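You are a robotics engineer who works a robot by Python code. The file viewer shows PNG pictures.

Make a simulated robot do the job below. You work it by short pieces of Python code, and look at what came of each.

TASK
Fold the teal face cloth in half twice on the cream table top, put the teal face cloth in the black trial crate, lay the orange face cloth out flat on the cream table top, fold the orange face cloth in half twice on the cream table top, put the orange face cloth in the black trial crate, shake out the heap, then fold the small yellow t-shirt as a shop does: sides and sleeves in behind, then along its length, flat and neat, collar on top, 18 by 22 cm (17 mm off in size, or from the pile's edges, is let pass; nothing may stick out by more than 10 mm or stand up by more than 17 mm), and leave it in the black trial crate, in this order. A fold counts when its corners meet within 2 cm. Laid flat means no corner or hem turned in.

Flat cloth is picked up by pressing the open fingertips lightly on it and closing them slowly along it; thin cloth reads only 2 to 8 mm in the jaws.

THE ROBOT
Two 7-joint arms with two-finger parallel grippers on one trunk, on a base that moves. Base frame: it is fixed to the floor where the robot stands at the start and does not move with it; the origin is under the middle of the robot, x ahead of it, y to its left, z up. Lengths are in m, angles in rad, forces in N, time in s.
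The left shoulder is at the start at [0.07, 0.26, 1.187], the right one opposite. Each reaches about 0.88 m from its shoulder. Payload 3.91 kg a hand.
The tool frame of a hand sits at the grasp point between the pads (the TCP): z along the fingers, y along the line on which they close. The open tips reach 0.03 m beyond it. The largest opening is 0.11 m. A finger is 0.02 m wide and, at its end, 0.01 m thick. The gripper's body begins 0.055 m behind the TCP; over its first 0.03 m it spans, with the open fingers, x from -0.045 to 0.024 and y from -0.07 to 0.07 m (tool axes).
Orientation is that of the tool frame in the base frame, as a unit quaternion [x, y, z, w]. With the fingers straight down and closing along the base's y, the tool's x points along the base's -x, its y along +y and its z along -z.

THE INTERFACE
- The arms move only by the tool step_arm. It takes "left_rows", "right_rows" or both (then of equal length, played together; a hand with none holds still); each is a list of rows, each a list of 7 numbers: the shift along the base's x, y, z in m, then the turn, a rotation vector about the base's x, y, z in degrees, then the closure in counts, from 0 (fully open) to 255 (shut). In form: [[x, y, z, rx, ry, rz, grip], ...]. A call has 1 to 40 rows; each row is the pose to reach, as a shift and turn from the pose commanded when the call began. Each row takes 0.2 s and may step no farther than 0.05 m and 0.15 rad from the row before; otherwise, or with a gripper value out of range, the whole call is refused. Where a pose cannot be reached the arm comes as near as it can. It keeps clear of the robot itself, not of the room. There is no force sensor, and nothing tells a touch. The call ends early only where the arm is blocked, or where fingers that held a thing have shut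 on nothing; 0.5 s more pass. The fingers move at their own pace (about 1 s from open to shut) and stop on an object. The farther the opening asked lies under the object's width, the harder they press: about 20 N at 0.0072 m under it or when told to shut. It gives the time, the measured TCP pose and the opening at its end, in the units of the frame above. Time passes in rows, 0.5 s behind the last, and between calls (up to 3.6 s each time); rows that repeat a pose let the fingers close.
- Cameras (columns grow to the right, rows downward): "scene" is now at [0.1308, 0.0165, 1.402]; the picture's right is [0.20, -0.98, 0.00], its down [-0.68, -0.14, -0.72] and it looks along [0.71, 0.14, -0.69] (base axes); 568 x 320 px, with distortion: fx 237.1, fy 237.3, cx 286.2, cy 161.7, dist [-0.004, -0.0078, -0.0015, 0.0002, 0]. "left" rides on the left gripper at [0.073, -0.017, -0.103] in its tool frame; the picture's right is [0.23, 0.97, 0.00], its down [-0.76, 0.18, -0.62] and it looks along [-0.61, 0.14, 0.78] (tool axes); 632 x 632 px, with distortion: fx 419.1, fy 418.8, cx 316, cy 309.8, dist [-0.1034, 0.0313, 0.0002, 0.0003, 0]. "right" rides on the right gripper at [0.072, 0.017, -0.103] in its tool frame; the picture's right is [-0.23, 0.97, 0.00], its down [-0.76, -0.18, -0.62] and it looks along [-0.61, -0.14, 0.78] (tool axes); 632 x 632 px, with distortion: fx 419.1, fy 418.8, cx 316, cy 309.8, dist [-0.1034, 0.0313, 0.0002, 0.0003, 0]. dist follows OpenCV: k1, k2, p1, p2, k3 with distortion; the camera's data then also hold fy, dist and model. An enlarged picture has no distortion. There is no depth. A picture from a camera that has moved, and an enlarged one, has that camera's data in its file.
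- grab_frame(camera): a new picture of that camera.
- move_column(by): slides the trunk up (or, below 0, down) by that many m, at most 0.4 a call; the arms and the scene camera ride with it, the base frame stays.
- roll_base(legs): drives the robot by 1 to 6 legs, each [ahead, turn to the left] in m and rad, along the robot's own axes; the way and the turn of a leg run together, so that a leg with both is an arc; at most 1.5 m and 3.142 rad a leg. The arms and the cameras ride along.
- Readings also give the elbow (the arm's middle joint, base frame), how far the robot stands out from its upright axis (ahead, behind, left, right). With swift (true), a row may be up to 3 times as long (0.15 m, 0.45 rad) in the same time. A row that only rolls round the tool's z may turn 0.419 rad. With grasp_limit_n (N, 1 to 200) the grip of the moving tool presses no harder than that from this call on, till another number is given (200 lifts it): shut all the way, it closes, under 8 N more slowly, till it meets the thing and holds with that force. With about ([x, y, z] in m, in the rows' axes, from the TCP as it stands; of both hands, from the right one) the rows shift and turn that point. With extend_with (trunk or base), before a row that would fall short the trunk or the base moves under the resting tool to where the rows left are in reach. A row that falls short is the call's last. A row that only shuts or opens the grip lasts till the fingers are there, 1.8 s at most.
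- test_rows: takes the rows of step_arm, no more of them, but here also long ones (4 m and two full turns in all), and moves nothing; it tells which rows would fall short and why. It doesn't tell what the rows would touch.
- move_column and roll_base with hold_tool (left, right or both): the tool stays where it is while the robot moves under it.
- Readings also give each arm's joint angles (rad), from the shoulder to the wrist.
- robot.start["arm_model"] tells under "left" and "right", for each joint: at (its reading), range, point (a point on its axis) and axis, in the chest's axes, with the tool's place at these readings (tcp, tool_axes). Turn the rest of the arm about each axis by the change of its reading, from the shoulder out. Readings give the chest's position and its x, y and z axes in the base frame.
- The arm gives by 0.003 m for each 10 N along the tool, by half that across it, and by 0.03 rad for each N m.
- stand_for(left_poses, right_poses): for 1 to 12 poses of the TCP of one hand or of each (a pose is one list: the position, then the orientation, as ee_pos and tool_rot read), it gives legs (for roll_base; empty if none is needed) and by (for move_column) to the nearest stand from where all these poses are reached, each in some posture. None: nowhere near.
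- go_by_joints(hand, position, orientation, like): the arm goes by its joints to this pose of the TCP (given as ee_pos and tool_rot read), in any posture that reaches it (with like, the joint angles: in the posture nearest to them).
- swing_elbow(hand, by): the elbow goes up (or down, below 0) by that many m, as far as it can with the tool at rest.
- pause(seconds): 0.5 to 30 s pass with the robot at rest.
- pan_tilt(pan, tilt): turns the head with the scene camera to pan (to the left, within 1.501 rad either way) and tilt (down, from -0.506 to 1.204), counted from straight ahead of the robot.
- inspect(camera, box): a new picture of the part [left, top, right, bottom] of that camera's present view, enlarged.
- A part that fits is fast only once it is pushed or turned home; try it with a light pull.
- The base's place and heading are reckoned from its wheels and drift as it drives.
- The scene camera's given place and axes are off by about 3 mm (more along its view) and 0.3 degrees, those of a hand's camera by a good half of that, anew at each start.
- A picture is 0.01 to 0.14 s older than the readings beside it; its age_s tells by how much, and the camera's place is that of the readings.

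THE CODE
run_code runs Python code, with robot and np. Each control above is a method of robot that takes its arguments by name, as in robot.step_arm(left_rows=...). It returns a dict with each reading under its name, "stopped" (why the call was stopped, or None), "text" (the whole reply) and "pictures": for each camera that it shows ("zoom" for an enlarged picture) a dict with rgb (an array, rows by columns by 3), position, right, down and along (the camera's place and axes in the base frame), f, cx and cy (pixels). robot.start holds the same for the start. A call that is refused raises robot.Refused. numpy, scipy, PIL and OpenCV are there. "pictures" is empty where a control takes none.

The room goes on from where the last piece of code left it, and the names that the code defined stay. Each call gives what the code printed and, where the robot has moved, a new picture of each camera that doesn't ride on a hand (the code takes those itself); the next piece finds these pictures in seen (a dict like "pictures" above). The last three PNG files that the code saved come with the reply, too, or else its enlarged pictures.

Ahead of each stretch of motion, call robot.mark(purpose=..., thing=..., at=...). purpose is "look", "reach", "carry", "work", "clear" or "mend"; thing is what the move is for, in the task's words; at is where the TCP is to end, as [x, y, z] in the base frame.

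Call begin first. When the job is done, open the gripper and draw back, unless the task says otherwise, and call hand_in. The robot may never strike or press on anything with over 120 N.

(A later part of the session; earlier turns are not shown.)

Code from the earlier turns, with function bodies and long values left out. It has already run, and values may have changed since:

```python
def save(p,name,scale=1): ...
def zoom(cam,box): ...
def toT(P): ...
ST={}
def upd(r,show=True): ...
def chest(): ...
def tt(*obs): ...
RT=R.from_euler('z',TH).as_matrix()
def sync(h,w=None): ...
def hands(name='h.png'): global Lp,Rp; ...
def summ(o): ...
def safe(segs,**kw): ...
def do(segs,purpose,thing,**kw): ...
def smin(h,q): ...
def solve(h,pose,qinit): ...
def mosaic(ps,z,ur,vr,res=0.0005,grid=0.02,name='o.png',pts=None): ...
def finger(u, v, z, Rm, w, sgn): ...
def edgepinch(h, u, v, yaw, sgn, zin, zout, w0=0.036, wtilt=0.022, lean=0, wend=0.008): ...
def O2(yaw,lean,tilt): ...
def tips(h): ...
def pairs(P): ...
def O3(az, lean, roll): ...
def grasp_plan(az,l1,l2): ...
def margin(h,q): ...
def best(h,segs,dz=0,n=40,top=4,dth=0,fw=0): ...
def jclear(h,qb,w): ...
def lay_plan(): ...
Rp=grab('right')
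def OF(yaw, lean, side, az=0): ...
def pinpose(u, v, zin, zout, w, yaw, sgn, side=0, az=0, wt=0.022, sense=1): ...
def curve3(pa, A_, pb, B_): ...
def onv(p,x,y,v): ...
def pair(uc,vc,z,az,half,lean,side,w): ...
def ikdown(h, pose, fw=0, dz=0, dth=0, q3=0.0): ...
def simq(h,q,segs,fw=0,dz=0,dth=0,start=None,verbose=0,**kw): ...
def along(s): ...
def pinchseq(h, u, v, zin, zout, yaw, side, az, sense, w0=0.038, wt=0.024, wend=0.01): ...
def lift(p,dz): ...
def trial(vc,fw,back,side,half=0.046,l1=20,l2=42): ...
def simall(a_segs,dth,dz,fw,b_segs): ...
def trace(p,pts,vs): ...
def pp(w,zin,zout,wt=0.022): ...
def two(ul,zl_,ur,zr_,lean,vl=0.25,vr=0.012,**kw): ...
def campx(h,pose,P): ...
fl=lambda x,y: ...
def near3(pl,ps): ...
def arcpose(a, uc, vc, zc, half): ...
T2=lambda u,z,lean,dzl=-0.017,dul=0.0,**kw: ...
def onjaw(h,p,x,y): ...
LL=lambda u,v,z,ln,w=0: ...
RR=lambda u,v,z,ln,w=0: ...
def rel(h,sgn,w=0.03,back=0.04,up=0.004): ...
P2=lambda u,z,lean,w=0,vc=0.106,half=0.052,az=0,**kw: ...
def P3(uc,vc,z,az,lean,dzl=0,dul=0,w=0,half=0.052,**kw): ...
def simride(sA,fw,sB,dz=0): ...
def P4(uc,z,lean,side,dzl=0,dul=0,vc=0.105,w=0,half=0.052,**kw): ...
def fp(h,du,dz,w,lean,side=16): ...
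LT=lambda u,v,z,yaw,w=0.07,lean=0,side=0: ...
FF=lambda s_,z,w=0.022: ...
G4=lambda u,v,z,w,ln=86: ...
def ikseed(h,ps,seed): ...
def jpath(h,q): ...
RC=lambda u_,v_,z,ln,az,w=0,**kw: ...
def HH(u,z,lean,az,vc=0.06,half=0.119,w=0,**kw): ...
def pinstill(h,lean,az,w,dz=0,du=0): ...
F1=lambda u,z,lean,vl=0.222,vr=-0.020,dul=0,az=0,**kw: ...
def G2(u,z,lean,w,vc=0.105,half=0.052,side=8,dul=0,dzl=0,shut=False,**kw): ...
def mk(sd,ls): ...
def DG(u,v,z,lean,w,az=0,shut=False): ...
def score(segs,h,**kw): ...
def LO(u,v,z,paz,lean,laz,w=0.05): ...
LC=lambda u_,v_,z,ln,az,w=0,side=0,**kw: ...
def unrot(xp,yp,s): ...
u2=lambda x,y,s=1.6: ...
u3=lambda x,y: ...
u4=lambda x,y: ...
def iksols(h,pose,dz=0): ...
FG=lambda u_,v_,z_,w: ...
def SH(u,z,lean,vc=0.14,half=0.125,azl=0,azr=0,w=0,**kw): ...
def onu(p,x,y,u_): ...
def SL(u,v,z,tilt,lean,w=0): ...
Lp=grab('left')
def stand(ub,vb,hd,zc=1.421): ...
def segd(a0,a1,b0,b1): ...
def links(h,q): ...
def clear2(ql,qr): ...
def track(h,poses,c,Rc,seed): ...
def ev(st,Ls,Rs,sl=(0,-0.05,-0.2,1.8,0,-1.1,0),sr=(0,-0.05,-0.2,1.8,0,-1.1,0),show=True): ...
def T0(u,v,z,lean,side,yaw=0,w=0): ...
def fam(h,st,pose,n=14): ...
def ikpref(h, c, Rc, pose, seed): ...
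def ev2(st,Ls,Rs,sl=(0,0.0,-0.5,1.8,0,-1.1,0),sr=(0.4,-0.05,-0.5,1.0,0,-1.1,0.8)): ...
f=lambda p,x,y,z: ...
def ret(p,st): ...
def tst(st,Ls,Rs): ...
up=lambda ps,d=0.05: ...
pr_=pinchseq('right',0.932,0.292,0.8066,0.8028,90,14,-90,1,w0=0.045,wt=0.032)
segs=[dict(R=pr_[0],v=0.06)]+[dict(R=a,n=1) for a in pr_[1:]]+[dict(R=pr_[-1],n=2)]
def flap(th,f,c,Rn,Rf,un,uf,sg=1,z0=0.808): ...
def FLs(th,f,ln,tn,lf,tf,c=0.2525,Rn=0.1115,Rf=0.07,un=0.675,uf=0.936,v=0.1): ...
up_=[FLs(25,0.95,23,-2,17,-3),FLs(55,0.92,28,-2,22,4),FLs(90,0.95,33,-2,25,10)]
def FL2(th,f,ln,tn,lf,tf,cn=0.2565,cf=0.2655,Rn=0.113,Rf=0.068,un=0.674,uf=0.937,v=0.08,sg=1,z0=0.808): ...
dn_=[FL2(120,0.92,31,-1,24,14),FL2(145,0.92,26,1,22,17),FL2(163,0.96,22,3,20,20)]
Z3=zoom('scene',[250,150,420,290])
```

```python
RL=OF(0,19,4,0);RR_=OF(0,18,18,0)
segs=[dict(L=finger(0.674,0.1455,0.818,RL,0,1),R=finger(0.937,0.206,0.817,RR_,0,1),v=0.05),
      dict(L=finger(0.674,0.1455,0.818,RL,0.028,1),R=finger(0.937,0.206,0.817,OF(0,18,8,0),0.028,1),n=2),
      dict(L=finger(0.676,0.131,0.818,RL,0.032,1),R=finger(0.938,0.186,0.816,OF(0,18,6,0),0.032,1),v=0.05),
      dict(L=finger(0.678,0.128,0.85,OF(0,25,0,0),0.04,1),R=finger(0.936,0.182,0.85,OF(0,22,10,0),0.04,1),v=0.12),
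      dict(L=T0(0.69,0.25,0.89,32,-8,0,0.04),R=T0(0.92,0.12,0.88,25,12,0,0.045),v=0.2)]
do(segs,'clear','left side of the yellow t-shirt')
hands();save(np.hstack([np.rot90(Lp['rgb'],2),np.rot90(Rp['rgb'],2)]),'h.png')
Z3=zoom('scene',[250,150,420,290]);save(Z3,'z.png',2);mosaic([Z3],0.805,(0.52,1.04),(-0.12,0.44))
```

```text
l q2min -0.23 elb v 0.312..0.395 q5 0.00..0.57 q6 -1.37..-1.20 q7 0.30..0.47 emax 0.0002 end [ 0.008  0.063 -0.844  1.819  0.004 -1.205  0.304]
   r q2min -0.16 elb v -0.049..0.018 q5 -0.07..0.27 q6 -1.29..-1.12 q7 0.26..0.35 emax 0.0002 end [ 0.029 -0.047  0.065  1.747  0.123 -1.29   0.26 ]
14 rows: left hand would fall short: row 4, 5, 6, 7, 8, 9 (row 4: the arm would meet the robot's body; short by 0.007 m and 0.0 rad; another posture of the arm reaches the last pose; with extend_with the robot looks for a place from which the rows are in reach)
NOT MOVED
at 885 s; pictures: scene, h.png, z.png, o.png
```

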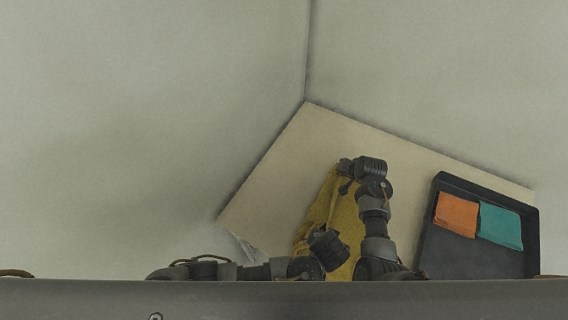

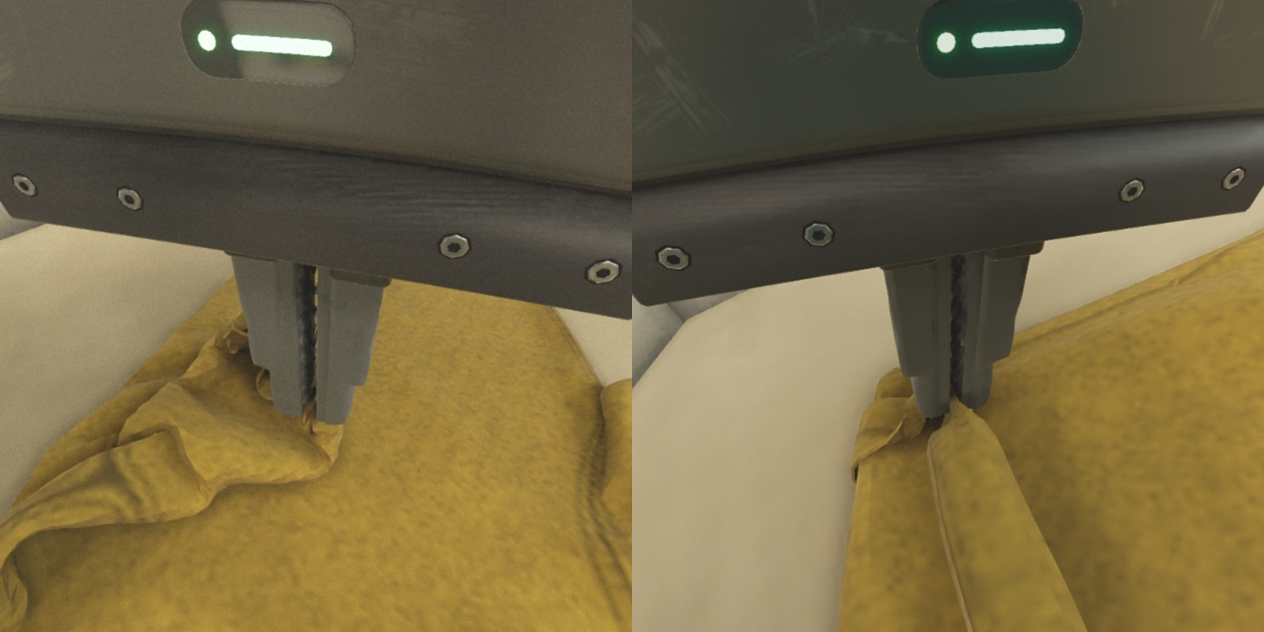

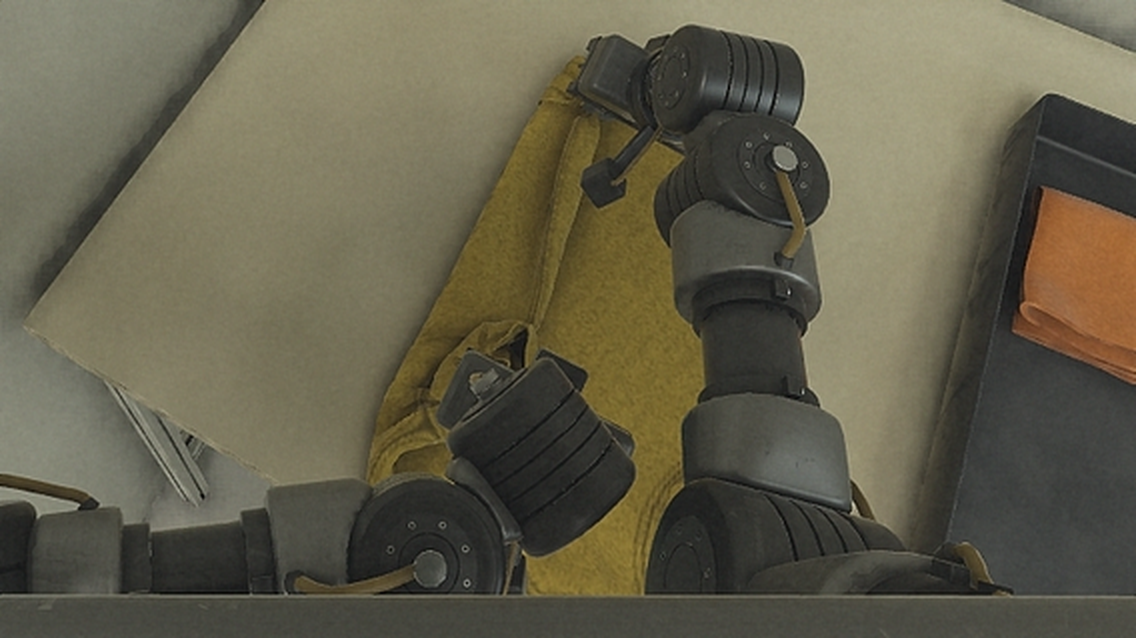

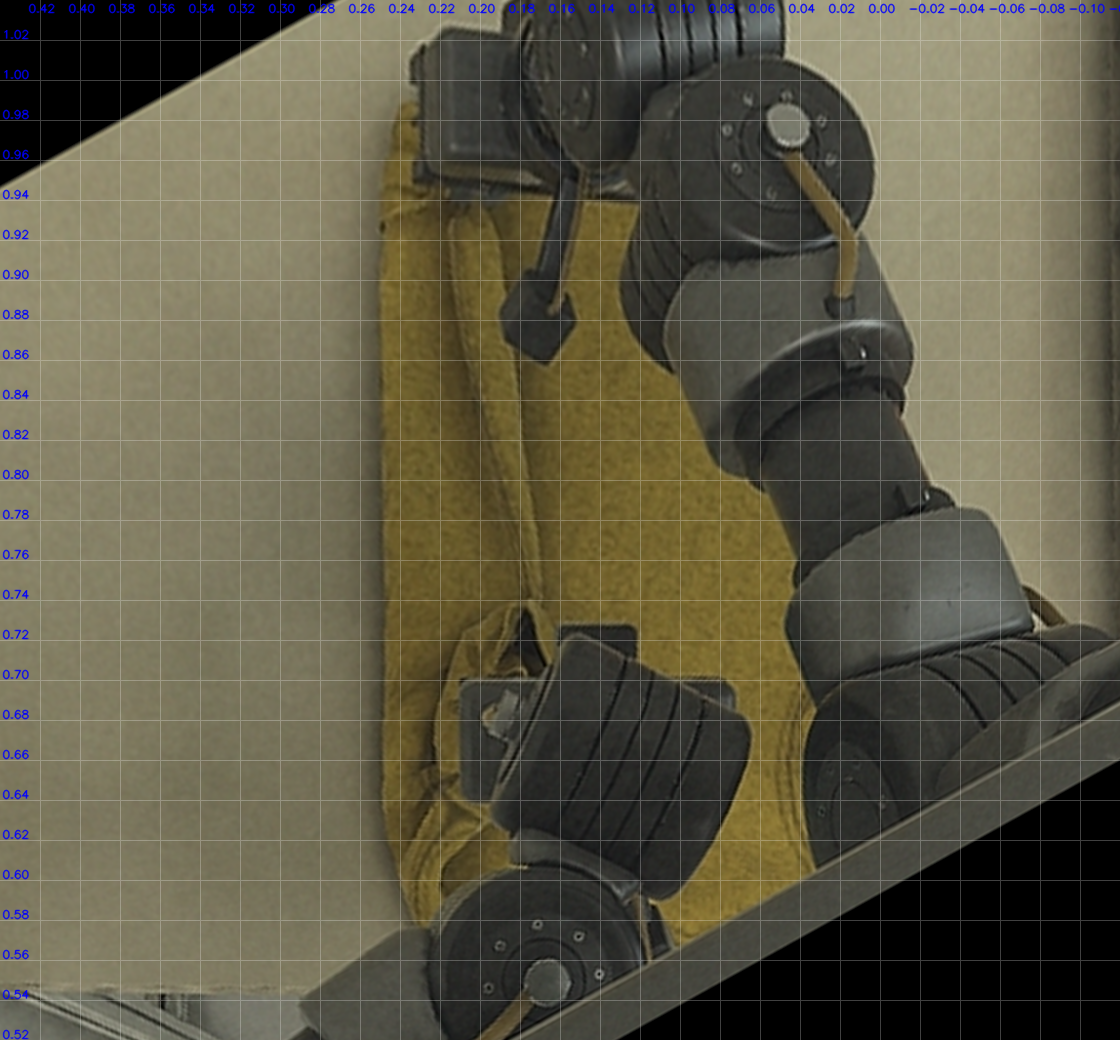

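```python
RL=OF(0,19,-5,0);RL2=OF(0,19,-11,0)
segs=[dict(L=finger(0.674,0.1455,0.819,RL,0,1),R=finger(0.937,0.206,0.817,RR_,0,1),v=0.05),
      dict(R=finger(0.937,0.206,0.817,OF(0,18,8,0),0.028,1),n=2),
      dict(R=finger(0.938,0.186,0.816,OF(0,18,6,0),0.032,1),v=0.05),
      dict(R=finger(0.936,0.182,0.85,OF(0,22,10,0),0.04,1),L=finger(0.674,0.1455,0.818,RL2,0.026,1),v=0.12),
      dict(L=finger(0.677,0.131,0.818,RL2,0.03,1),R=T0(0.915,0.10,0.875,25,12,0,0.045),v=0.2,n=2),
      dict(L=finger(0.679,0.130,0.85,OF(0,25,-12,0),0.035,1),v=0.12),
      dict(L=T0(0.70,0.27,0.89,32,-10,0,0.04),v=0.2)]
do(segs,'clear','left side of the yellow t-shirt')
hands();save(np.hstack([np.rot90(Lp['rgb'],2),np.rot90(Rp['rgb'],2)]),'h.png')
Z3=zoom('scene',[250,150,420,290]);save(Z3,'z.png',2);mosaic([Z3],0.805,(0.52,1.04),(-0.12,0.44))
```

```text
l q2min -0.19 elb v 0.300..0.350 q5 -0.22..0.47 q6 -1.33..-1.18 q7 0.22..0.40 emax 0.0002 end [-0.068 -0.043 -0.577  1.803 -0.216 -1.198  0.218]
   r q2min -0.16 elb v -0.048..0.018 q5 -0.07..0.27 q6 -1.28..-1.12 q7 0.24..0.35 emax 0.0002 end [-0.001 -0.075  0.155  1.771  0.051 -1.28   0.237]
19 rows: every row is in reach
l tcpT [0.6841, 0.2754, 0.9151] w 0.0406 elbT [0.3   0.414 1.045] q [0.082, 0.108, -0.745, 1.796, -0.431, -1.164, 0.672]
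r tcpT [0.903, 0.0934, 0.9016] w 0.0453 elbT [ 0.532 -0.045  1.043] q [0.003, -0.082, 0.171, 1.77, 0.033, -1.286, 0.236]
t 890.2 base [0.2966, 0.1746, 0.714] chest [0.2997, 0.1737, 1.4206] out [0.53, 0.28, 0.35, 0.36]
l tip [0.6996, 0.2701, 0.89] err [-0.4  0.1  0. ]
r tip [0.9152, 0.0997, 0.8749] err [ 0.2 -0.3 -0.1]
at 890 s; pictures: scene, h.png, z.png, o.png
```

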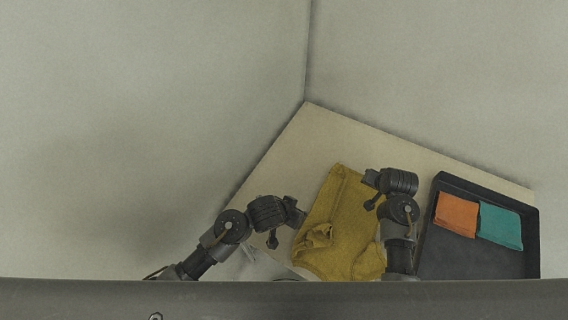

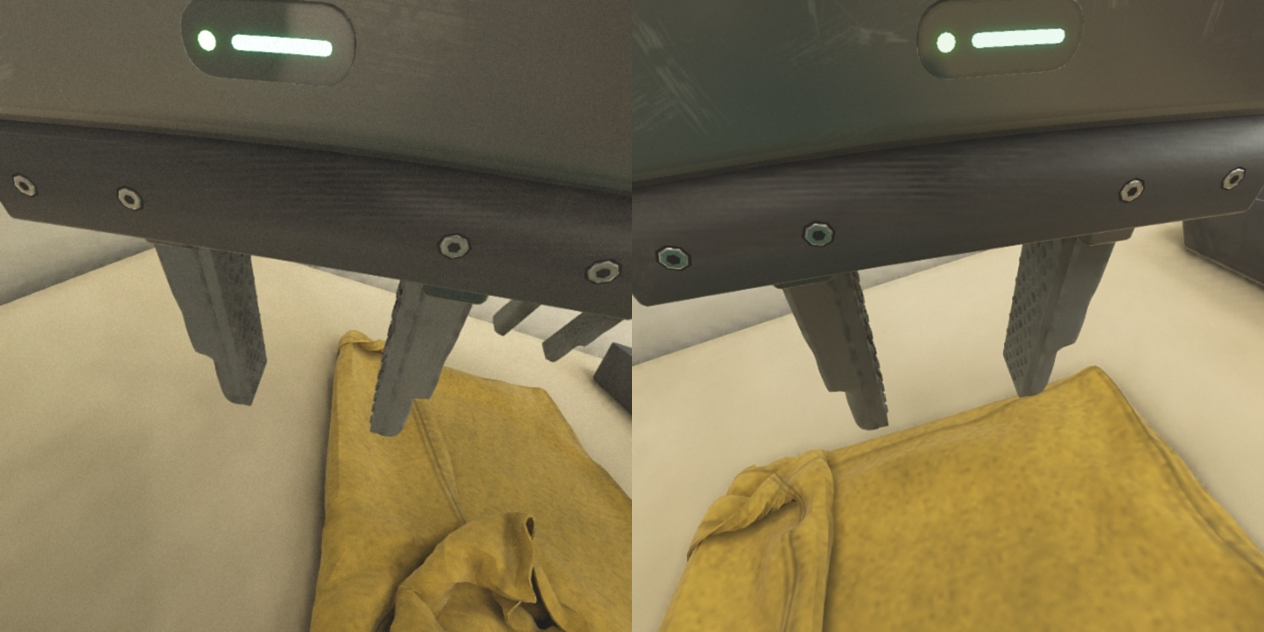

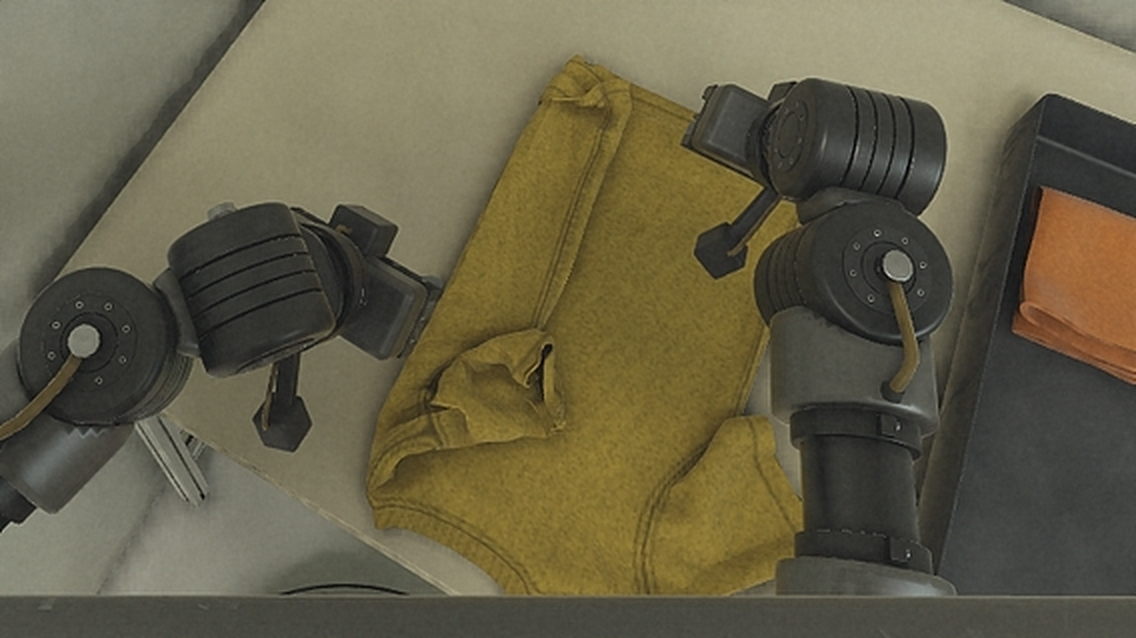

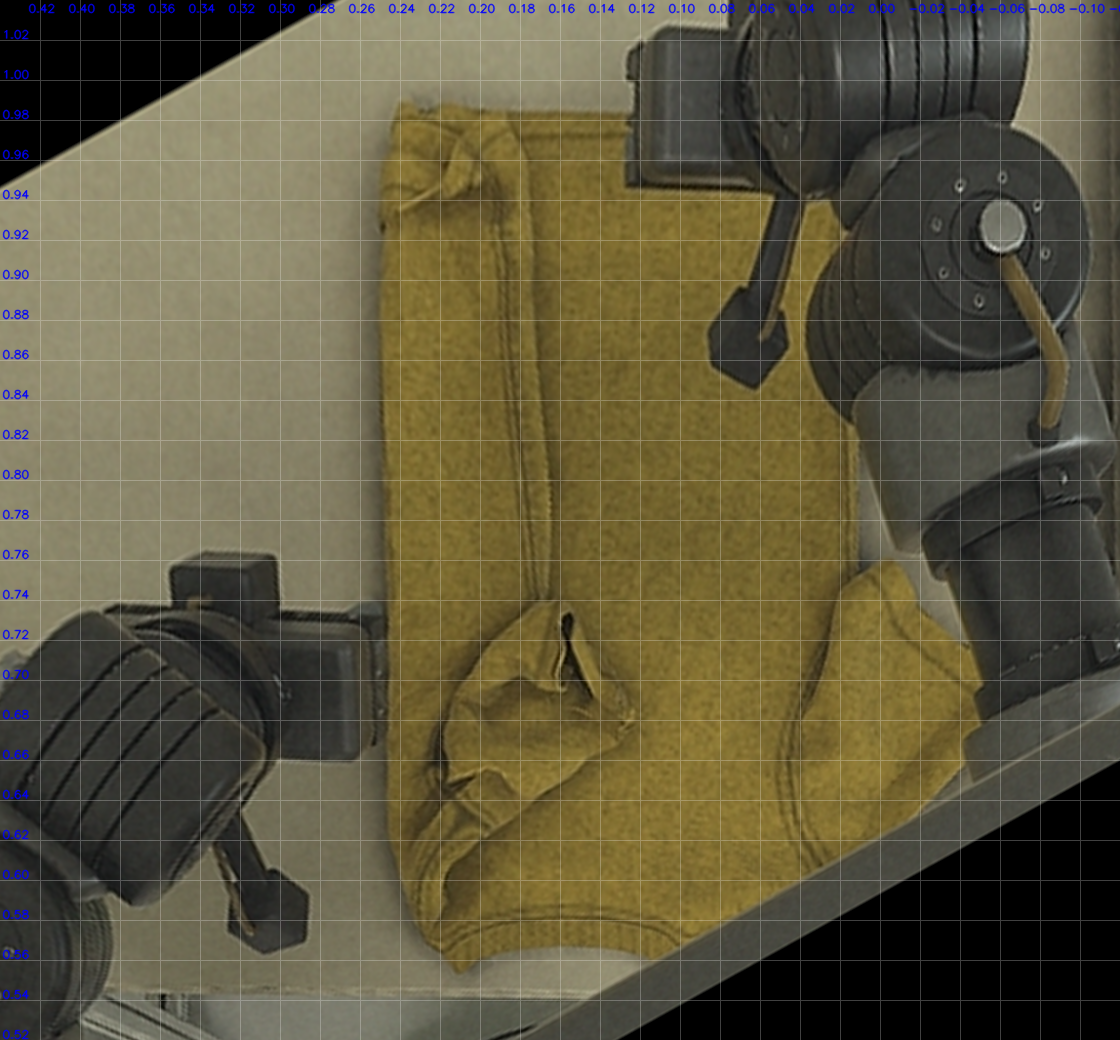

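```python
cT=toT(np.array(ST['chest position']));hd0=np.degrees(np.arctan2(*(RT.T@chest()[1][:,0])[[1,0]]));print(cT,hd0)
for hd in (-14,-18,-22):
    LsR2=[T0(0.93,0.02,0.85,20,-3),T0(0.932,0.03,0.805,14,5),T0(0.937,0.075,0.868,25,-8),T0(0.937,0.128,0.816,18,-15)]
    RsR2=[T0(0.635,0.0,0.85,26,5),T0(0.635,0.01,0.805,16,8),T0(0.632,0.072,0.875,30,14),T0(0.632,0.142,0.817,20,20)]
    print(hd);print(ev2((cT[0],cT[1],hd,cT[2]),LsR2,RsR2,sl=(0.4,-0.05,-0.5,1.0,0,-1.1,-0.5),sr=(0,0,-0.9,1.8,0.4,-1.1,0))[1])
    r=tst((cT[0],cT[1],hd,cT[2]),LsR2,RsR2)
```

```text
[0.329 0.11  1.421] 29.196457846390697
-14
(np.float64(0.3285654276828192), np.float64(0.10971116502711145), -14, np.float64(1.4206)) clr 0.126 | l e 0.000 q4 0.64..1.34 q5 -0.61..0.24 q6 [-1.24 -1.15 -1.19 -0.98] elb v0.35 z1.08 | r e 0.000 q4 1.62..1.92 q5 0.12..0.81 q6 [-1.19 -1.26 -1.1  -1.08] elb v-0.19 z1.04
   l q2min -0.17 elb v 0.416..0.456 q5 -0.44..-0.01 q6 -1.27..-1.08 q7 0.69..0.90 emax 0.0002 end [ 0.308  0.028 -0.125  1.208 -0.436 -1.083  0.756]
   r q2min -0.13 elb v -0.140..-0.052 q5 0.06..0.81 q6 -1.27..-1.07 q7 -0.06..0.23 emax 0.0003 end [-0.234 -0.133 -0.755  1.623  0.158 -1.074  0.205]
16 rows: every row is in reach
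-18
(np.float64(0.3285654276828192), np.float64(0.10971116502711145), -18, np.float64(1.4206)) clr 0.088 | l e 0.000 q4 0.81..1.43 q5 -0.25..0.46 q6 [-1.25 -1.24 -1.24 -1.16] elb v0.29 z1.06 | r e 0.000 q4 1.59..1.89 q5 0.11..0.73 q6 [-1.2  -1.26 -1.11 -1.08] elb v-0.17 z1.04
   l q2min -0.08 elb v 0.419..0.465 q5 -0.46..-0.02 q6 -1.30..-1.11 q7 0.69..0.92 emax 0.0002 end [ 0.251  0.053 -0.039  1.284 -0.463 -1.106  0.768]
   r q2min -0.16 elb v -0.131..-0.041 q5 0.05..0.72 q6 -1.27..-1.08 q7 -0.03..0.23 emax 0.0002 end [-0.225 -0.162 -0.769  1.586  0.142 -1.079  0.165]
17 rows: every row is in reach
-22
(np.float64(0.3285654276828192), np.float64(0.10971116502711145), -22, np.float64(1.4206)) clr 0.070 | l e 0.000 q4 0.89..1.49 q5 -0.14..0.63 q6 [-1.25 -1.24 -1.24 -1.19] elb v0.26 z1.06 | r e 0.000 q4 1.55..1.86 q5 0.05..0.66 q6 [-1.2  -1.26 -1.12 -1.09] elb v-0.16 z1.04
   l q2min -0.01 elb v 0.420..0.471 q5 -0.49..-0.03 q6 -1.32..-1.12 q7 0.70..0.93 emax 0.0002 end [ 0.196  0.068  0.054  1.353 -0.492 -1.124  0.777]
   r q2min -0.19 elb v -0.124..-0.030 q5 0.05..0.64 q6 -1.27..-1.08 q7 -0.01..0.22 emax 0.0003 end [-0.218 -0.19  -0.786  1.548  0.126 -1.082  0.127]
17 rows: every row is in reach
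at 890 s; pictures: scene
```

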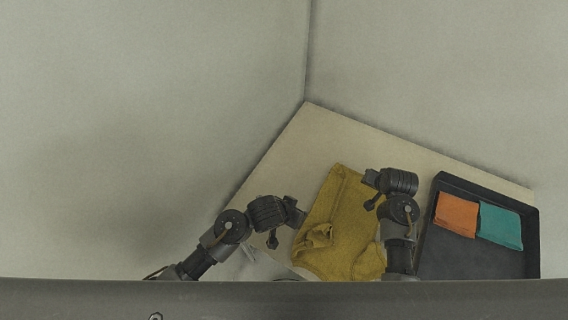

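```python
Za=zoom('scene',[280,210,356,262]);save(Za,'z.png',2.2)
Zl=zoom('left',[0,0,330,200]);save(np.rot90(Zl['rgb'],2).copy(),'z2.png',1.6)
Zr=zoom('right',[380,40,632,230]);save(np.rot90(Zr['rgb'],2).copy(),'z3.png',1.6)
```

```text
at 890 s; pictures: z.png, z2.png, z3.png
```

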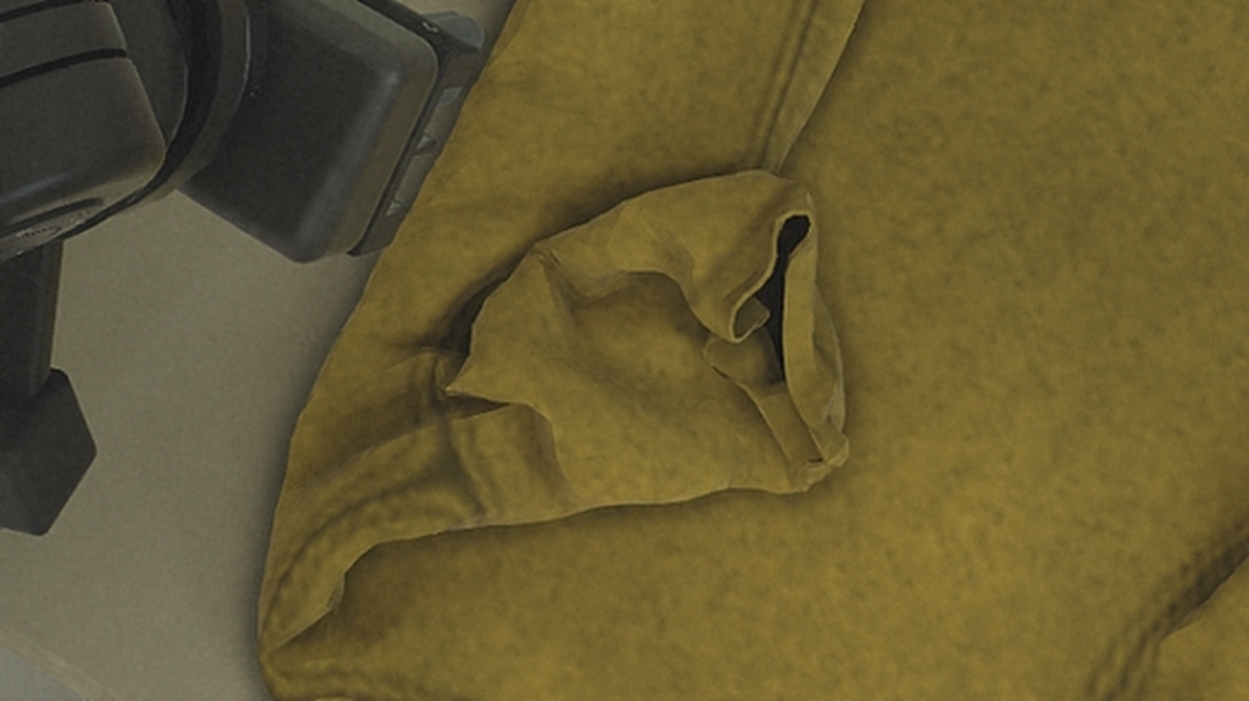

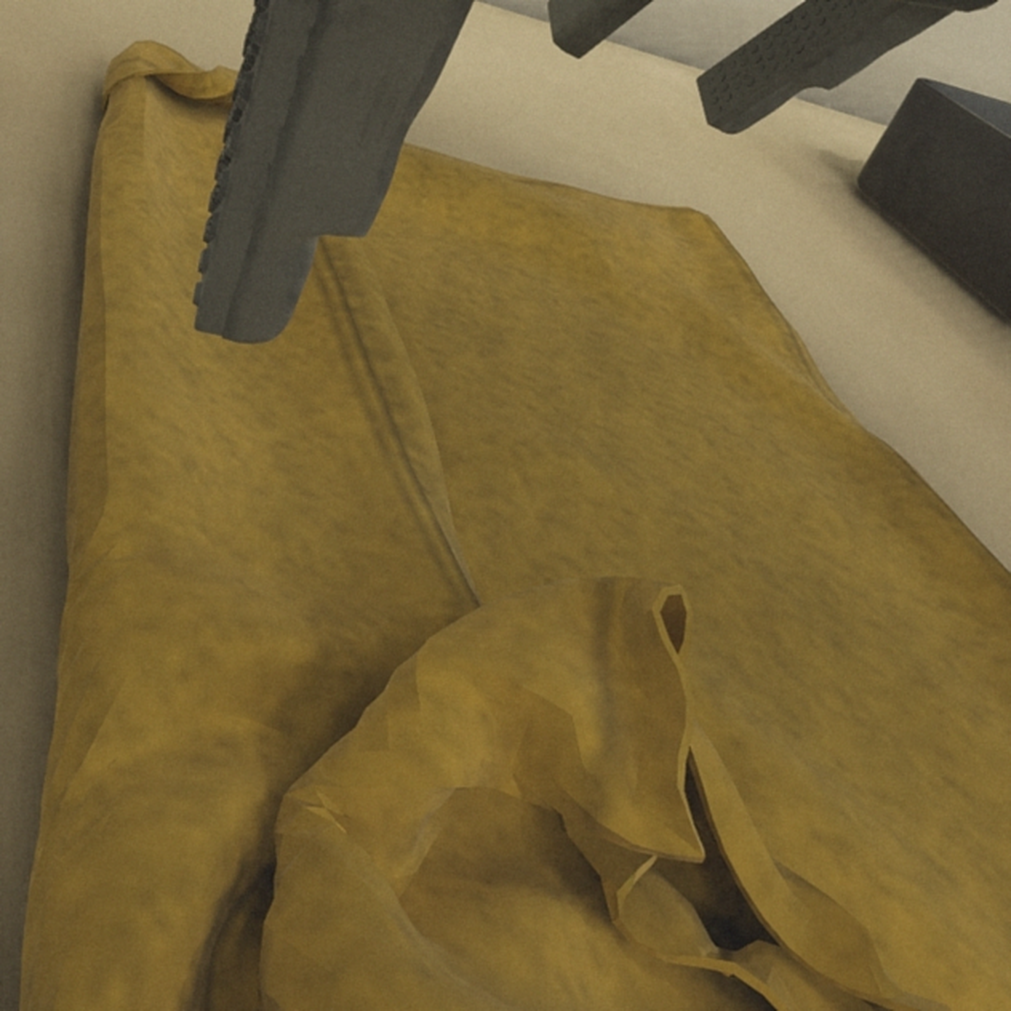

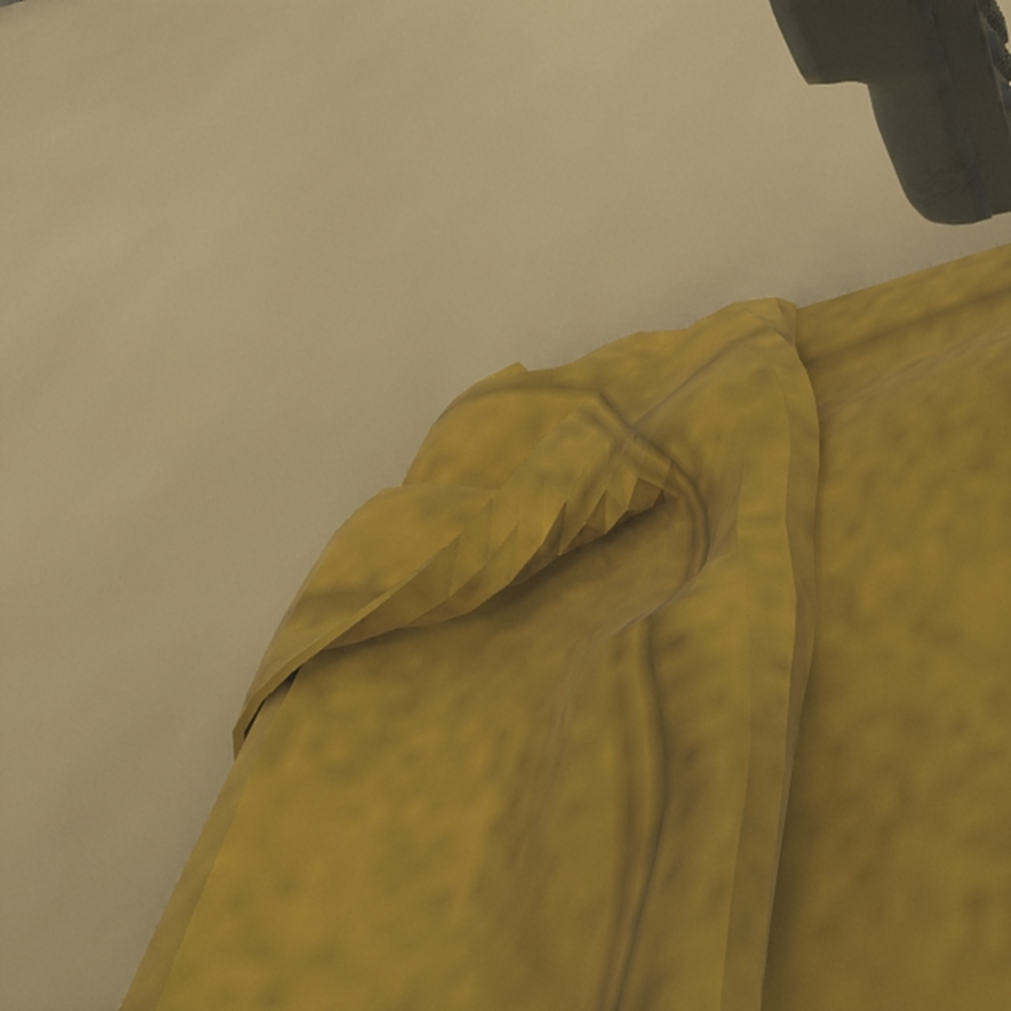

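```python
def rz(x,y,s,n=632): return (n-1-x/s,n-1-y/s)
for a,b in [((738,338),(700,860)),((797,213),(672,590)),((540,247),(288,795)),((783,385),(775,945))]:
    print(tt((Za,a[0]/2.2,a[1]/2.2),(Zl,*rz(*b,1.6))))
```

```text
(array([0.689, 0.158, 0.828]), array([0., 0.]))
(array([0.718, 0.158, 0.847]), array([0., 0.]))
(array([0.69 , 0.211, 0.815]), array([0.001, 0.001]))
(array([0.686, 0.143, 0.819]), array([0., 0.]))
at 890 s; pictures: none, as the robot has not moved
```

```python
segs=[dict(L=T0(0.708,0.165,0.872,27,-9,0,0.04),v=0.2),dict(L=T0(0.712,0.160,0.832,22,-8,0,0.034),v=0.1),dict(L=T0(0.712,0.159,0.832,22,-8,0,0.0),n=3),dict(L=T0(0.712,0.159,0.832,22,-8,0,0.0),n=1),
      dict(L=T0(0.734,0.150,0.831,20,-10),v=0.06),dict(L=T0(0.752,0.142,0.818,18,-12),v=0.06)]
do(segs,'work','smooth the left sleeve of the yellow t-shirt')
hands();save(np.rot90(Lp['rgb'],2).copy(),'h.png',1.6)
```

```text
l q2min -0.25 elb v 0.321..0.409 q5 -0.27..-0.07 q6 -1.24..-1.12 q7 0.62..0.68 emax 0.0001 end [ 0.243 -0.247 -0.883  1.161 -0.25  -1.122  0.617]
15 rows: every row is in reach
l tcpT [0.7427, 0.1478, 0.8458] w 0.0025 elbT [0.471 0.381 1.104] q [0.503, -0.173, -1.218, 1.101, -0.635, -0.942, 1.339]
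r tcpT [0.903, 0.0933, 0.9016] w 0.0453 elbT [ 0.532 -0.045  1.044] q [0.003, -0.082, 0.171, 1.77, 0.033, -1.286, 0.236]
t 904.7 base [0.2966, 0.1746, 0.714] chest [0.2999, 0.1738, 1.4211] out [0.53, 0.28, 0.33, 0.36]
l tip [0.7517, 0.1415, 0.8179] err [-0.3 -0.5 -0.1]
at 905 s; pictures: scene, h.png
```

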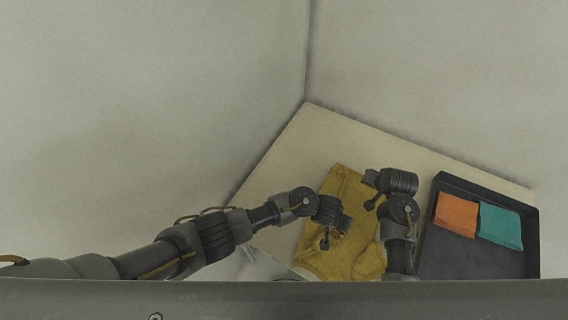

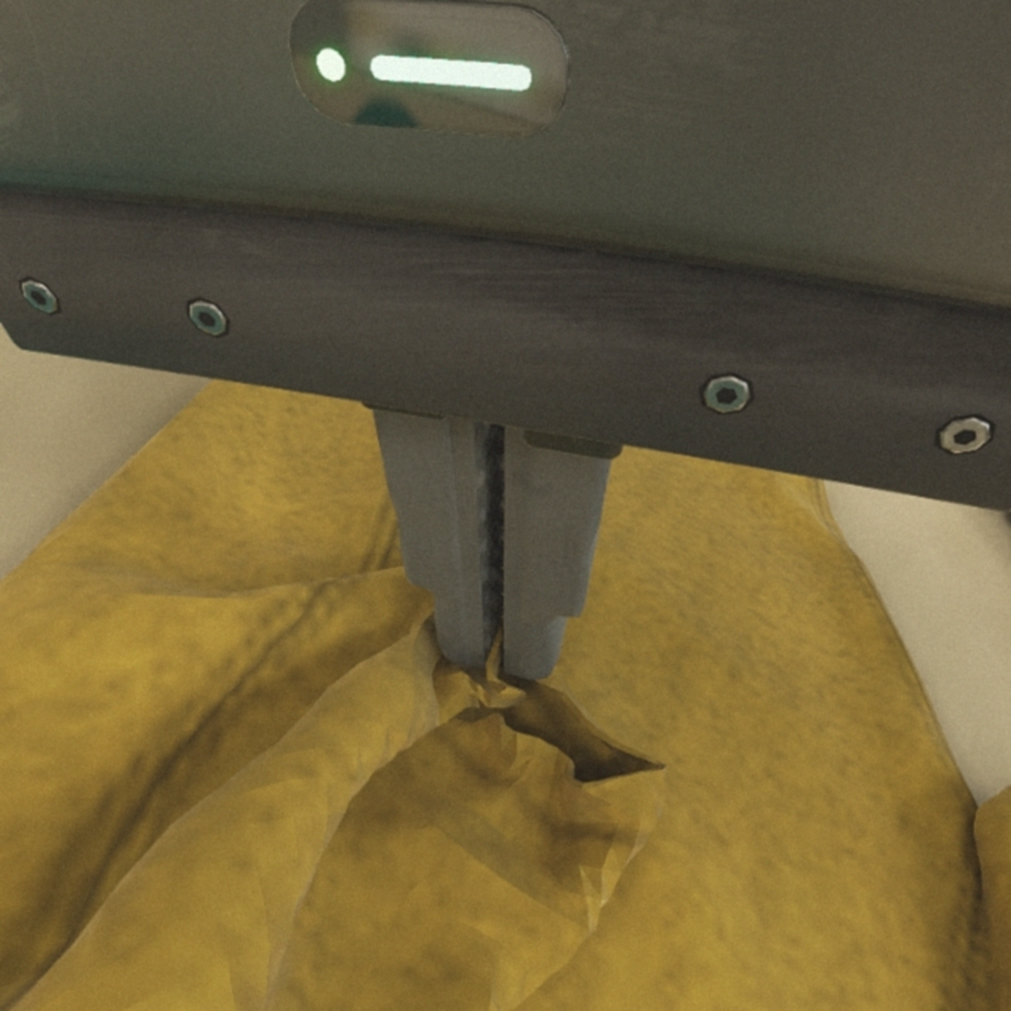

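```python
st=(cT[0],cT[1],-16,cT[2])
pL=T0(0.80,0.085,0.885,27,-6,0,0.045);pR=T0(0.66,-0.07,0.895,32,8,0,0.04)
segs=[dict(L=T0(0.746,0.142,0.817,18,-12),v=0.05),dict(L=T0(0.746,0.141,0.817,18,-12,0,0.022),n=2),dict(L=T0(0.742,0.146,0.86,24,-12,0,0.03),v=0.12),
      dict(L=T0(0.72,0.27,0.89,28,-5,0,0.04),R=T0(0.82,0.10,0.89,28,14,0,0.04)),dict(L=ret(pL,st),R=ret(pR,st))]
print(toT(segs[-1]['L'][0]),toT(segs[-1]['R'][0]))
safe(segs)
```

```text
[0.667 0.419 0.912] [0.682 0.204 0.921]
   l q2min -0.16 elb v 0.383..0.528 q5 -0.75..-0.50 q6 -1.45..-0.95 q7 1.34..1.74 emax 0.0001 end [ 0.333  0.344 -0.951  1.808 -0.502 -1.446  1.736]
   r q2min -0.08 elb v -0.125..-0.048 q5 0.02..0.26 q6 -1.28..-1.18 q7 0.02..0.26 emax 0.0002 end [-0.322  0.02  -0.401  2.065  0.02  -1.192  0.017]
16 rows: every row is in reach
LEFT ELBOW NEAR WALL
at 905 s; pictures: scene
```

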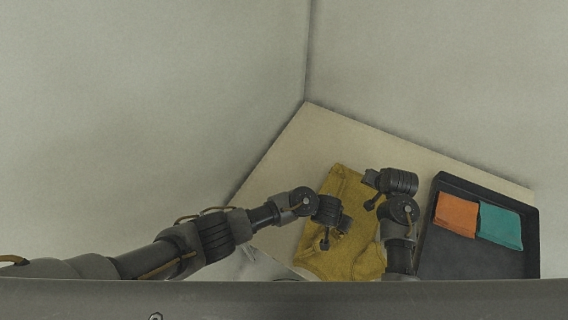

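```python
segs=[dict(L=T0(0.746,0.142,0.817,18,-12),v=0.05),dict(L=T0(0.746,0.141,0.817,18,-12,0,0.022),n=2),dict(L=T0(0.742,0.146,0.86,24,-12,0,0.03),v=0.12),dict(L=T0(0.735,0.23,0.885,28,-10,0,0.04))]
do(segs,'clear','left sleeve of the yellow t-shirt')
upd(robot.swing_elbow(hand='left',by=-0.1));sync('left')
Z3=zoom('scene',[250,150,420,290]);save(Z3,'z.png',2)
```

```text
l q2min -0.16 elb v 0.383..0.476 q5 -0.69..-0.61 q6 -1.08..-0.95 q7 1.34..1.41 emax 0.0001 end [ 0.49   0.114 -1.175  1.605 -0.695 -1.079  1.411]
8 rows: every row is in reach
LEFT ELBOW NEAR WALL
NOT MOVED
l tcpT [0.7424, 0.1487, 0.8457] w 0.0025 elbT [0.47  0.381 1.104] q [0.503, -0.169, -1.216, 1.103, -0.637, -0.944, 1.339]
r tcpT [0.903, 0.0933, 0.9017] w 0.0453 elbT [ 0.532 -0.045  1.044] q [0.003, -0.082, 0.171, 1.77, 0.033, -1.286, 0.236]
t 905.2 base [0.2966, 0.1746, 0.714] chest [0.2997, 0.1738, 1.4211] out [0.53, 0.28, 0.33, 0.36]
at 905 s; pictures: scene, z.png
```

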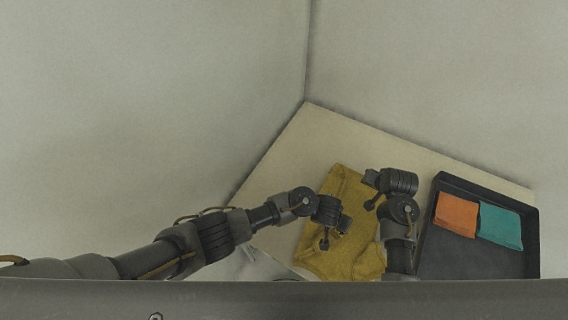

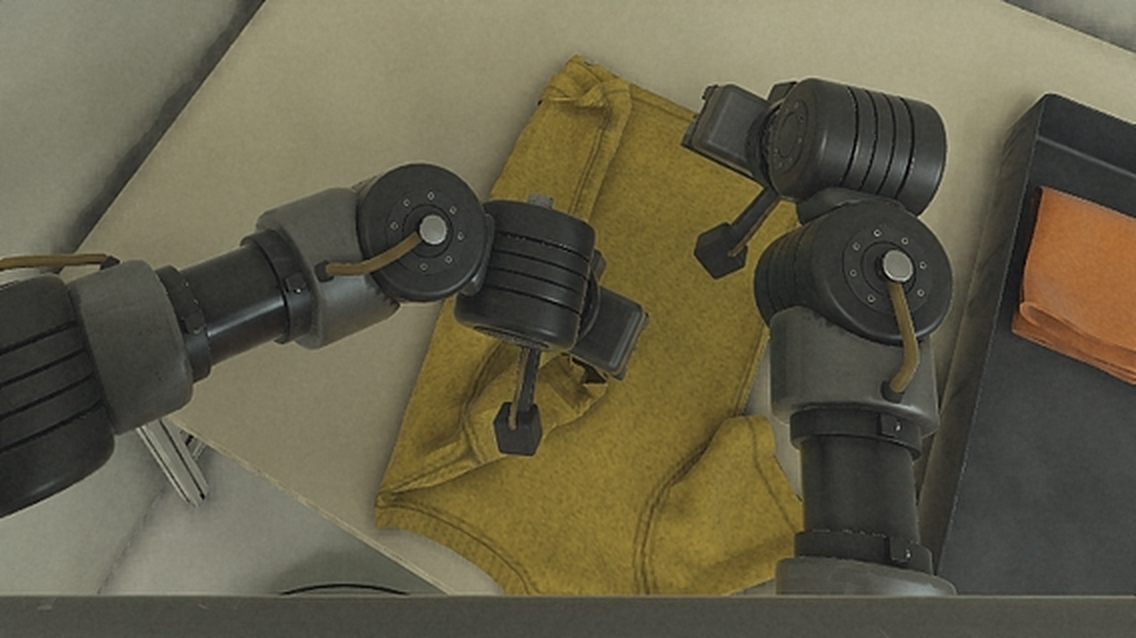

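```python
segs=[dict(L=T0(0.744,0.143,0.817,18,-12),v=0.05),dict(L=T0(0.744,0.142,0.817,18,-12,0,0.022),n=2),dict(L=T0(0.742,0.148,0.855,23,-12,0,0.03),v=0.12),dict(L=T0(0.74,0.195,0.885,28,-12,0,0.04))]
if do(segs,'clear','left sleeve of the yellow t-shirt'):
    upd(robot.swing_elbow(hand='left',by=-0.1));sync('left')
Z3=zoom('scene',[250,150,420,290]);mosaic([Z3],0.805,(0.52,1.04),(-0.12,0.44))
```

```text
l q2min -0.15 elb v 0.384..0.455 q5 -0.65..-0.63 q6 -1.06..-0.96 q7 1.35..1.40 emax 0.0002 end [ 0.492  0.054 -1.211  1.557 -0.651 -1.064  1.398]
7 rows: every row is in reach
l tcpT [0.7267, 0.2005, 0.9112] w 0.0397 elbT [0.432 0.456 1.092] q [0.494, 0.054, -1.215, 1.559, -0.648, -1.065, 1.401]
r tcpT [0.9033, 0.0927, 0.9015] w 0.0453 elbT [ 0.532 -0.045  1.043] q [0.003, -0.082, 0.171, 1.77, 0.033, -1.286, 0.236]
t 907.5 base [0.2966, 0.1746, 0.714] chest [0.3004, 0.1729, 1.4208] out [0.53, 0.28, 0.33, 0.36]
l tip [0.7405, 0.1943, 0.8853] err [ 0.5 -0.7  0.3]
l tcpT [0.7268, 0.2014, 0.911] w 0.0397 elbT [0.371 0.387 1.057] q [0.225, -0.037, -0.909, 1.58, -0.405, -1.183, 0.799]
r tcpT [0.9031, 0.0934, 0.9017] w 0.0453 elbT [ 0.532 -0.045  1.043] q [0.003, -0.082, 0.171, 1.77, 0.033, -1.286, 0.236]
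t 908.8 base [0.2966, 0.1746, 0.714] chest [0.2998, 0.1739, 1.4208] out [0.53, 0.28, 0.33, 0.36]
at 909 s; pictures: scene, o.png
```

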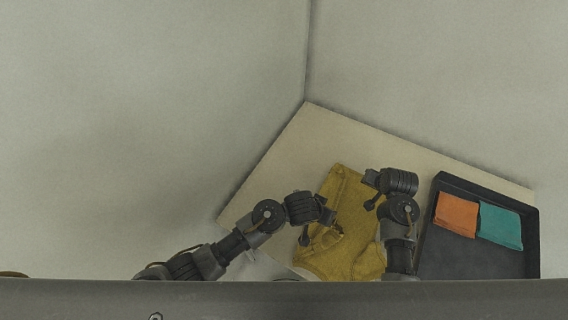

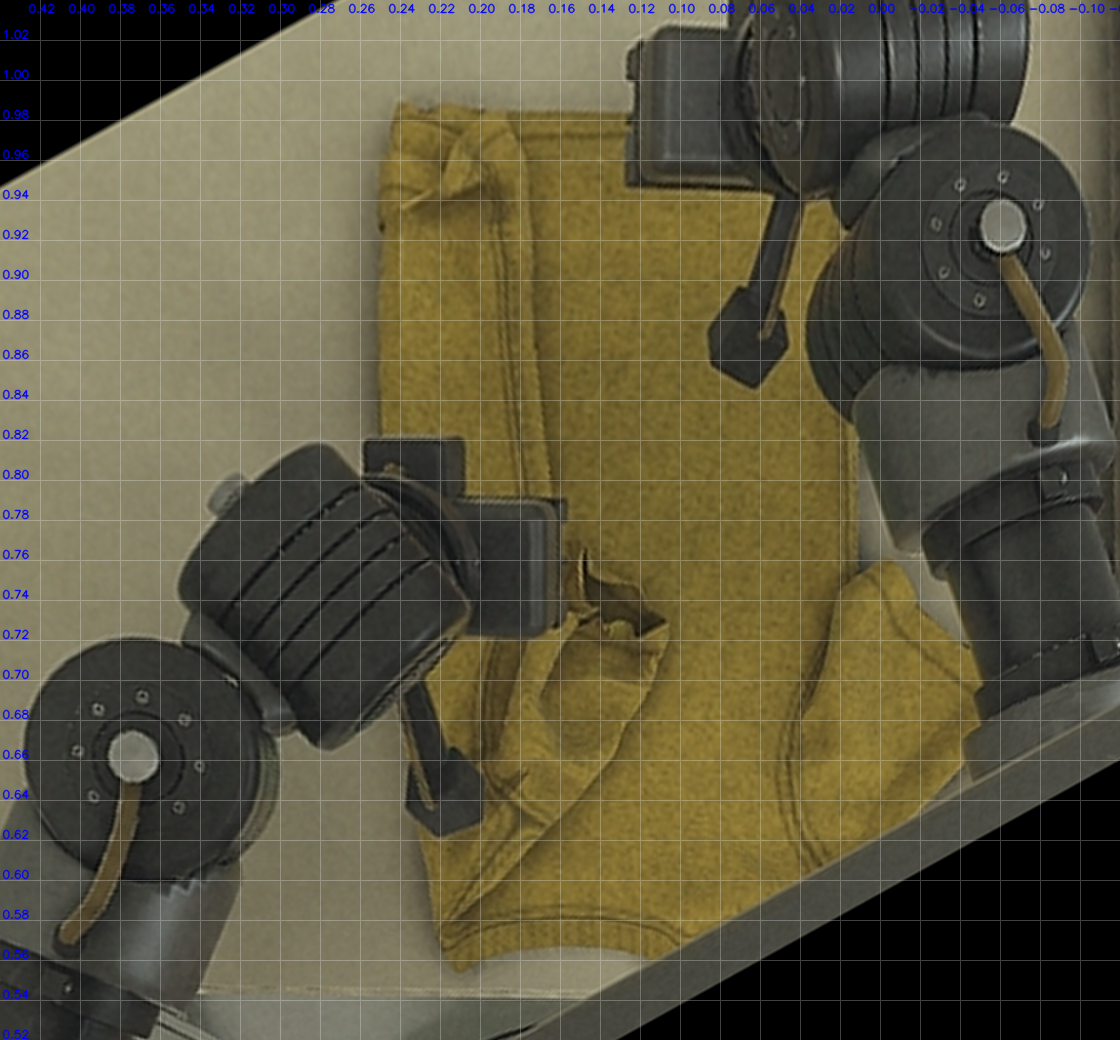

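```python
segs=[dict(L=T0(0.632,0.185,0.85,27,-6,0,0.04),v=0.2)]
do(segs,'mend','left shoulder of the yellow t-shirt')
hands();save(np.rot90(Lp['rgb'],2).copy(),'h.png',1.6)
mosaic([Lp,Z3],0.815,(0.56,0.74),(0.10,0.28),res=0.0003)
```

```text
l q2min 0.04 elb v 0.407..0.453 q5 -0.27..0.09 q6 -1.26..-1.21 q7 0.82..0.88 emax 0.0003 end [ 0.285  0.169 -1.463  1.753  0.094 -1.26   0.884]
3 rows: every row is in reach
l tcpT [0.6179, 0.1867, 0.8768] w 0.0397 elbT [0.34  0.451 1.058] q [0.276, 0.166, -1.452, 1.754, 0.098, -1.258, 0.869]
r tcpT [0.9029, 0.0933, 0.9018] w 0.0453 elbT [ 0.532 -0.045  1.043] q [0.003, -0.082, 0.171, 1.77, 0.033, -1.286, 0.236]
t 910.4 base [0.2966, 0.1746, 0.714] chest [0.2996, 0.1737, 1.4208] out [0.53, 0.28, 0.35, 0.36]
l tip [0.6314, 0.1834, 0.8502] err [-0.6 -1.6  0.2]
at 910 s; pictures: scene, h.png, o.png
```

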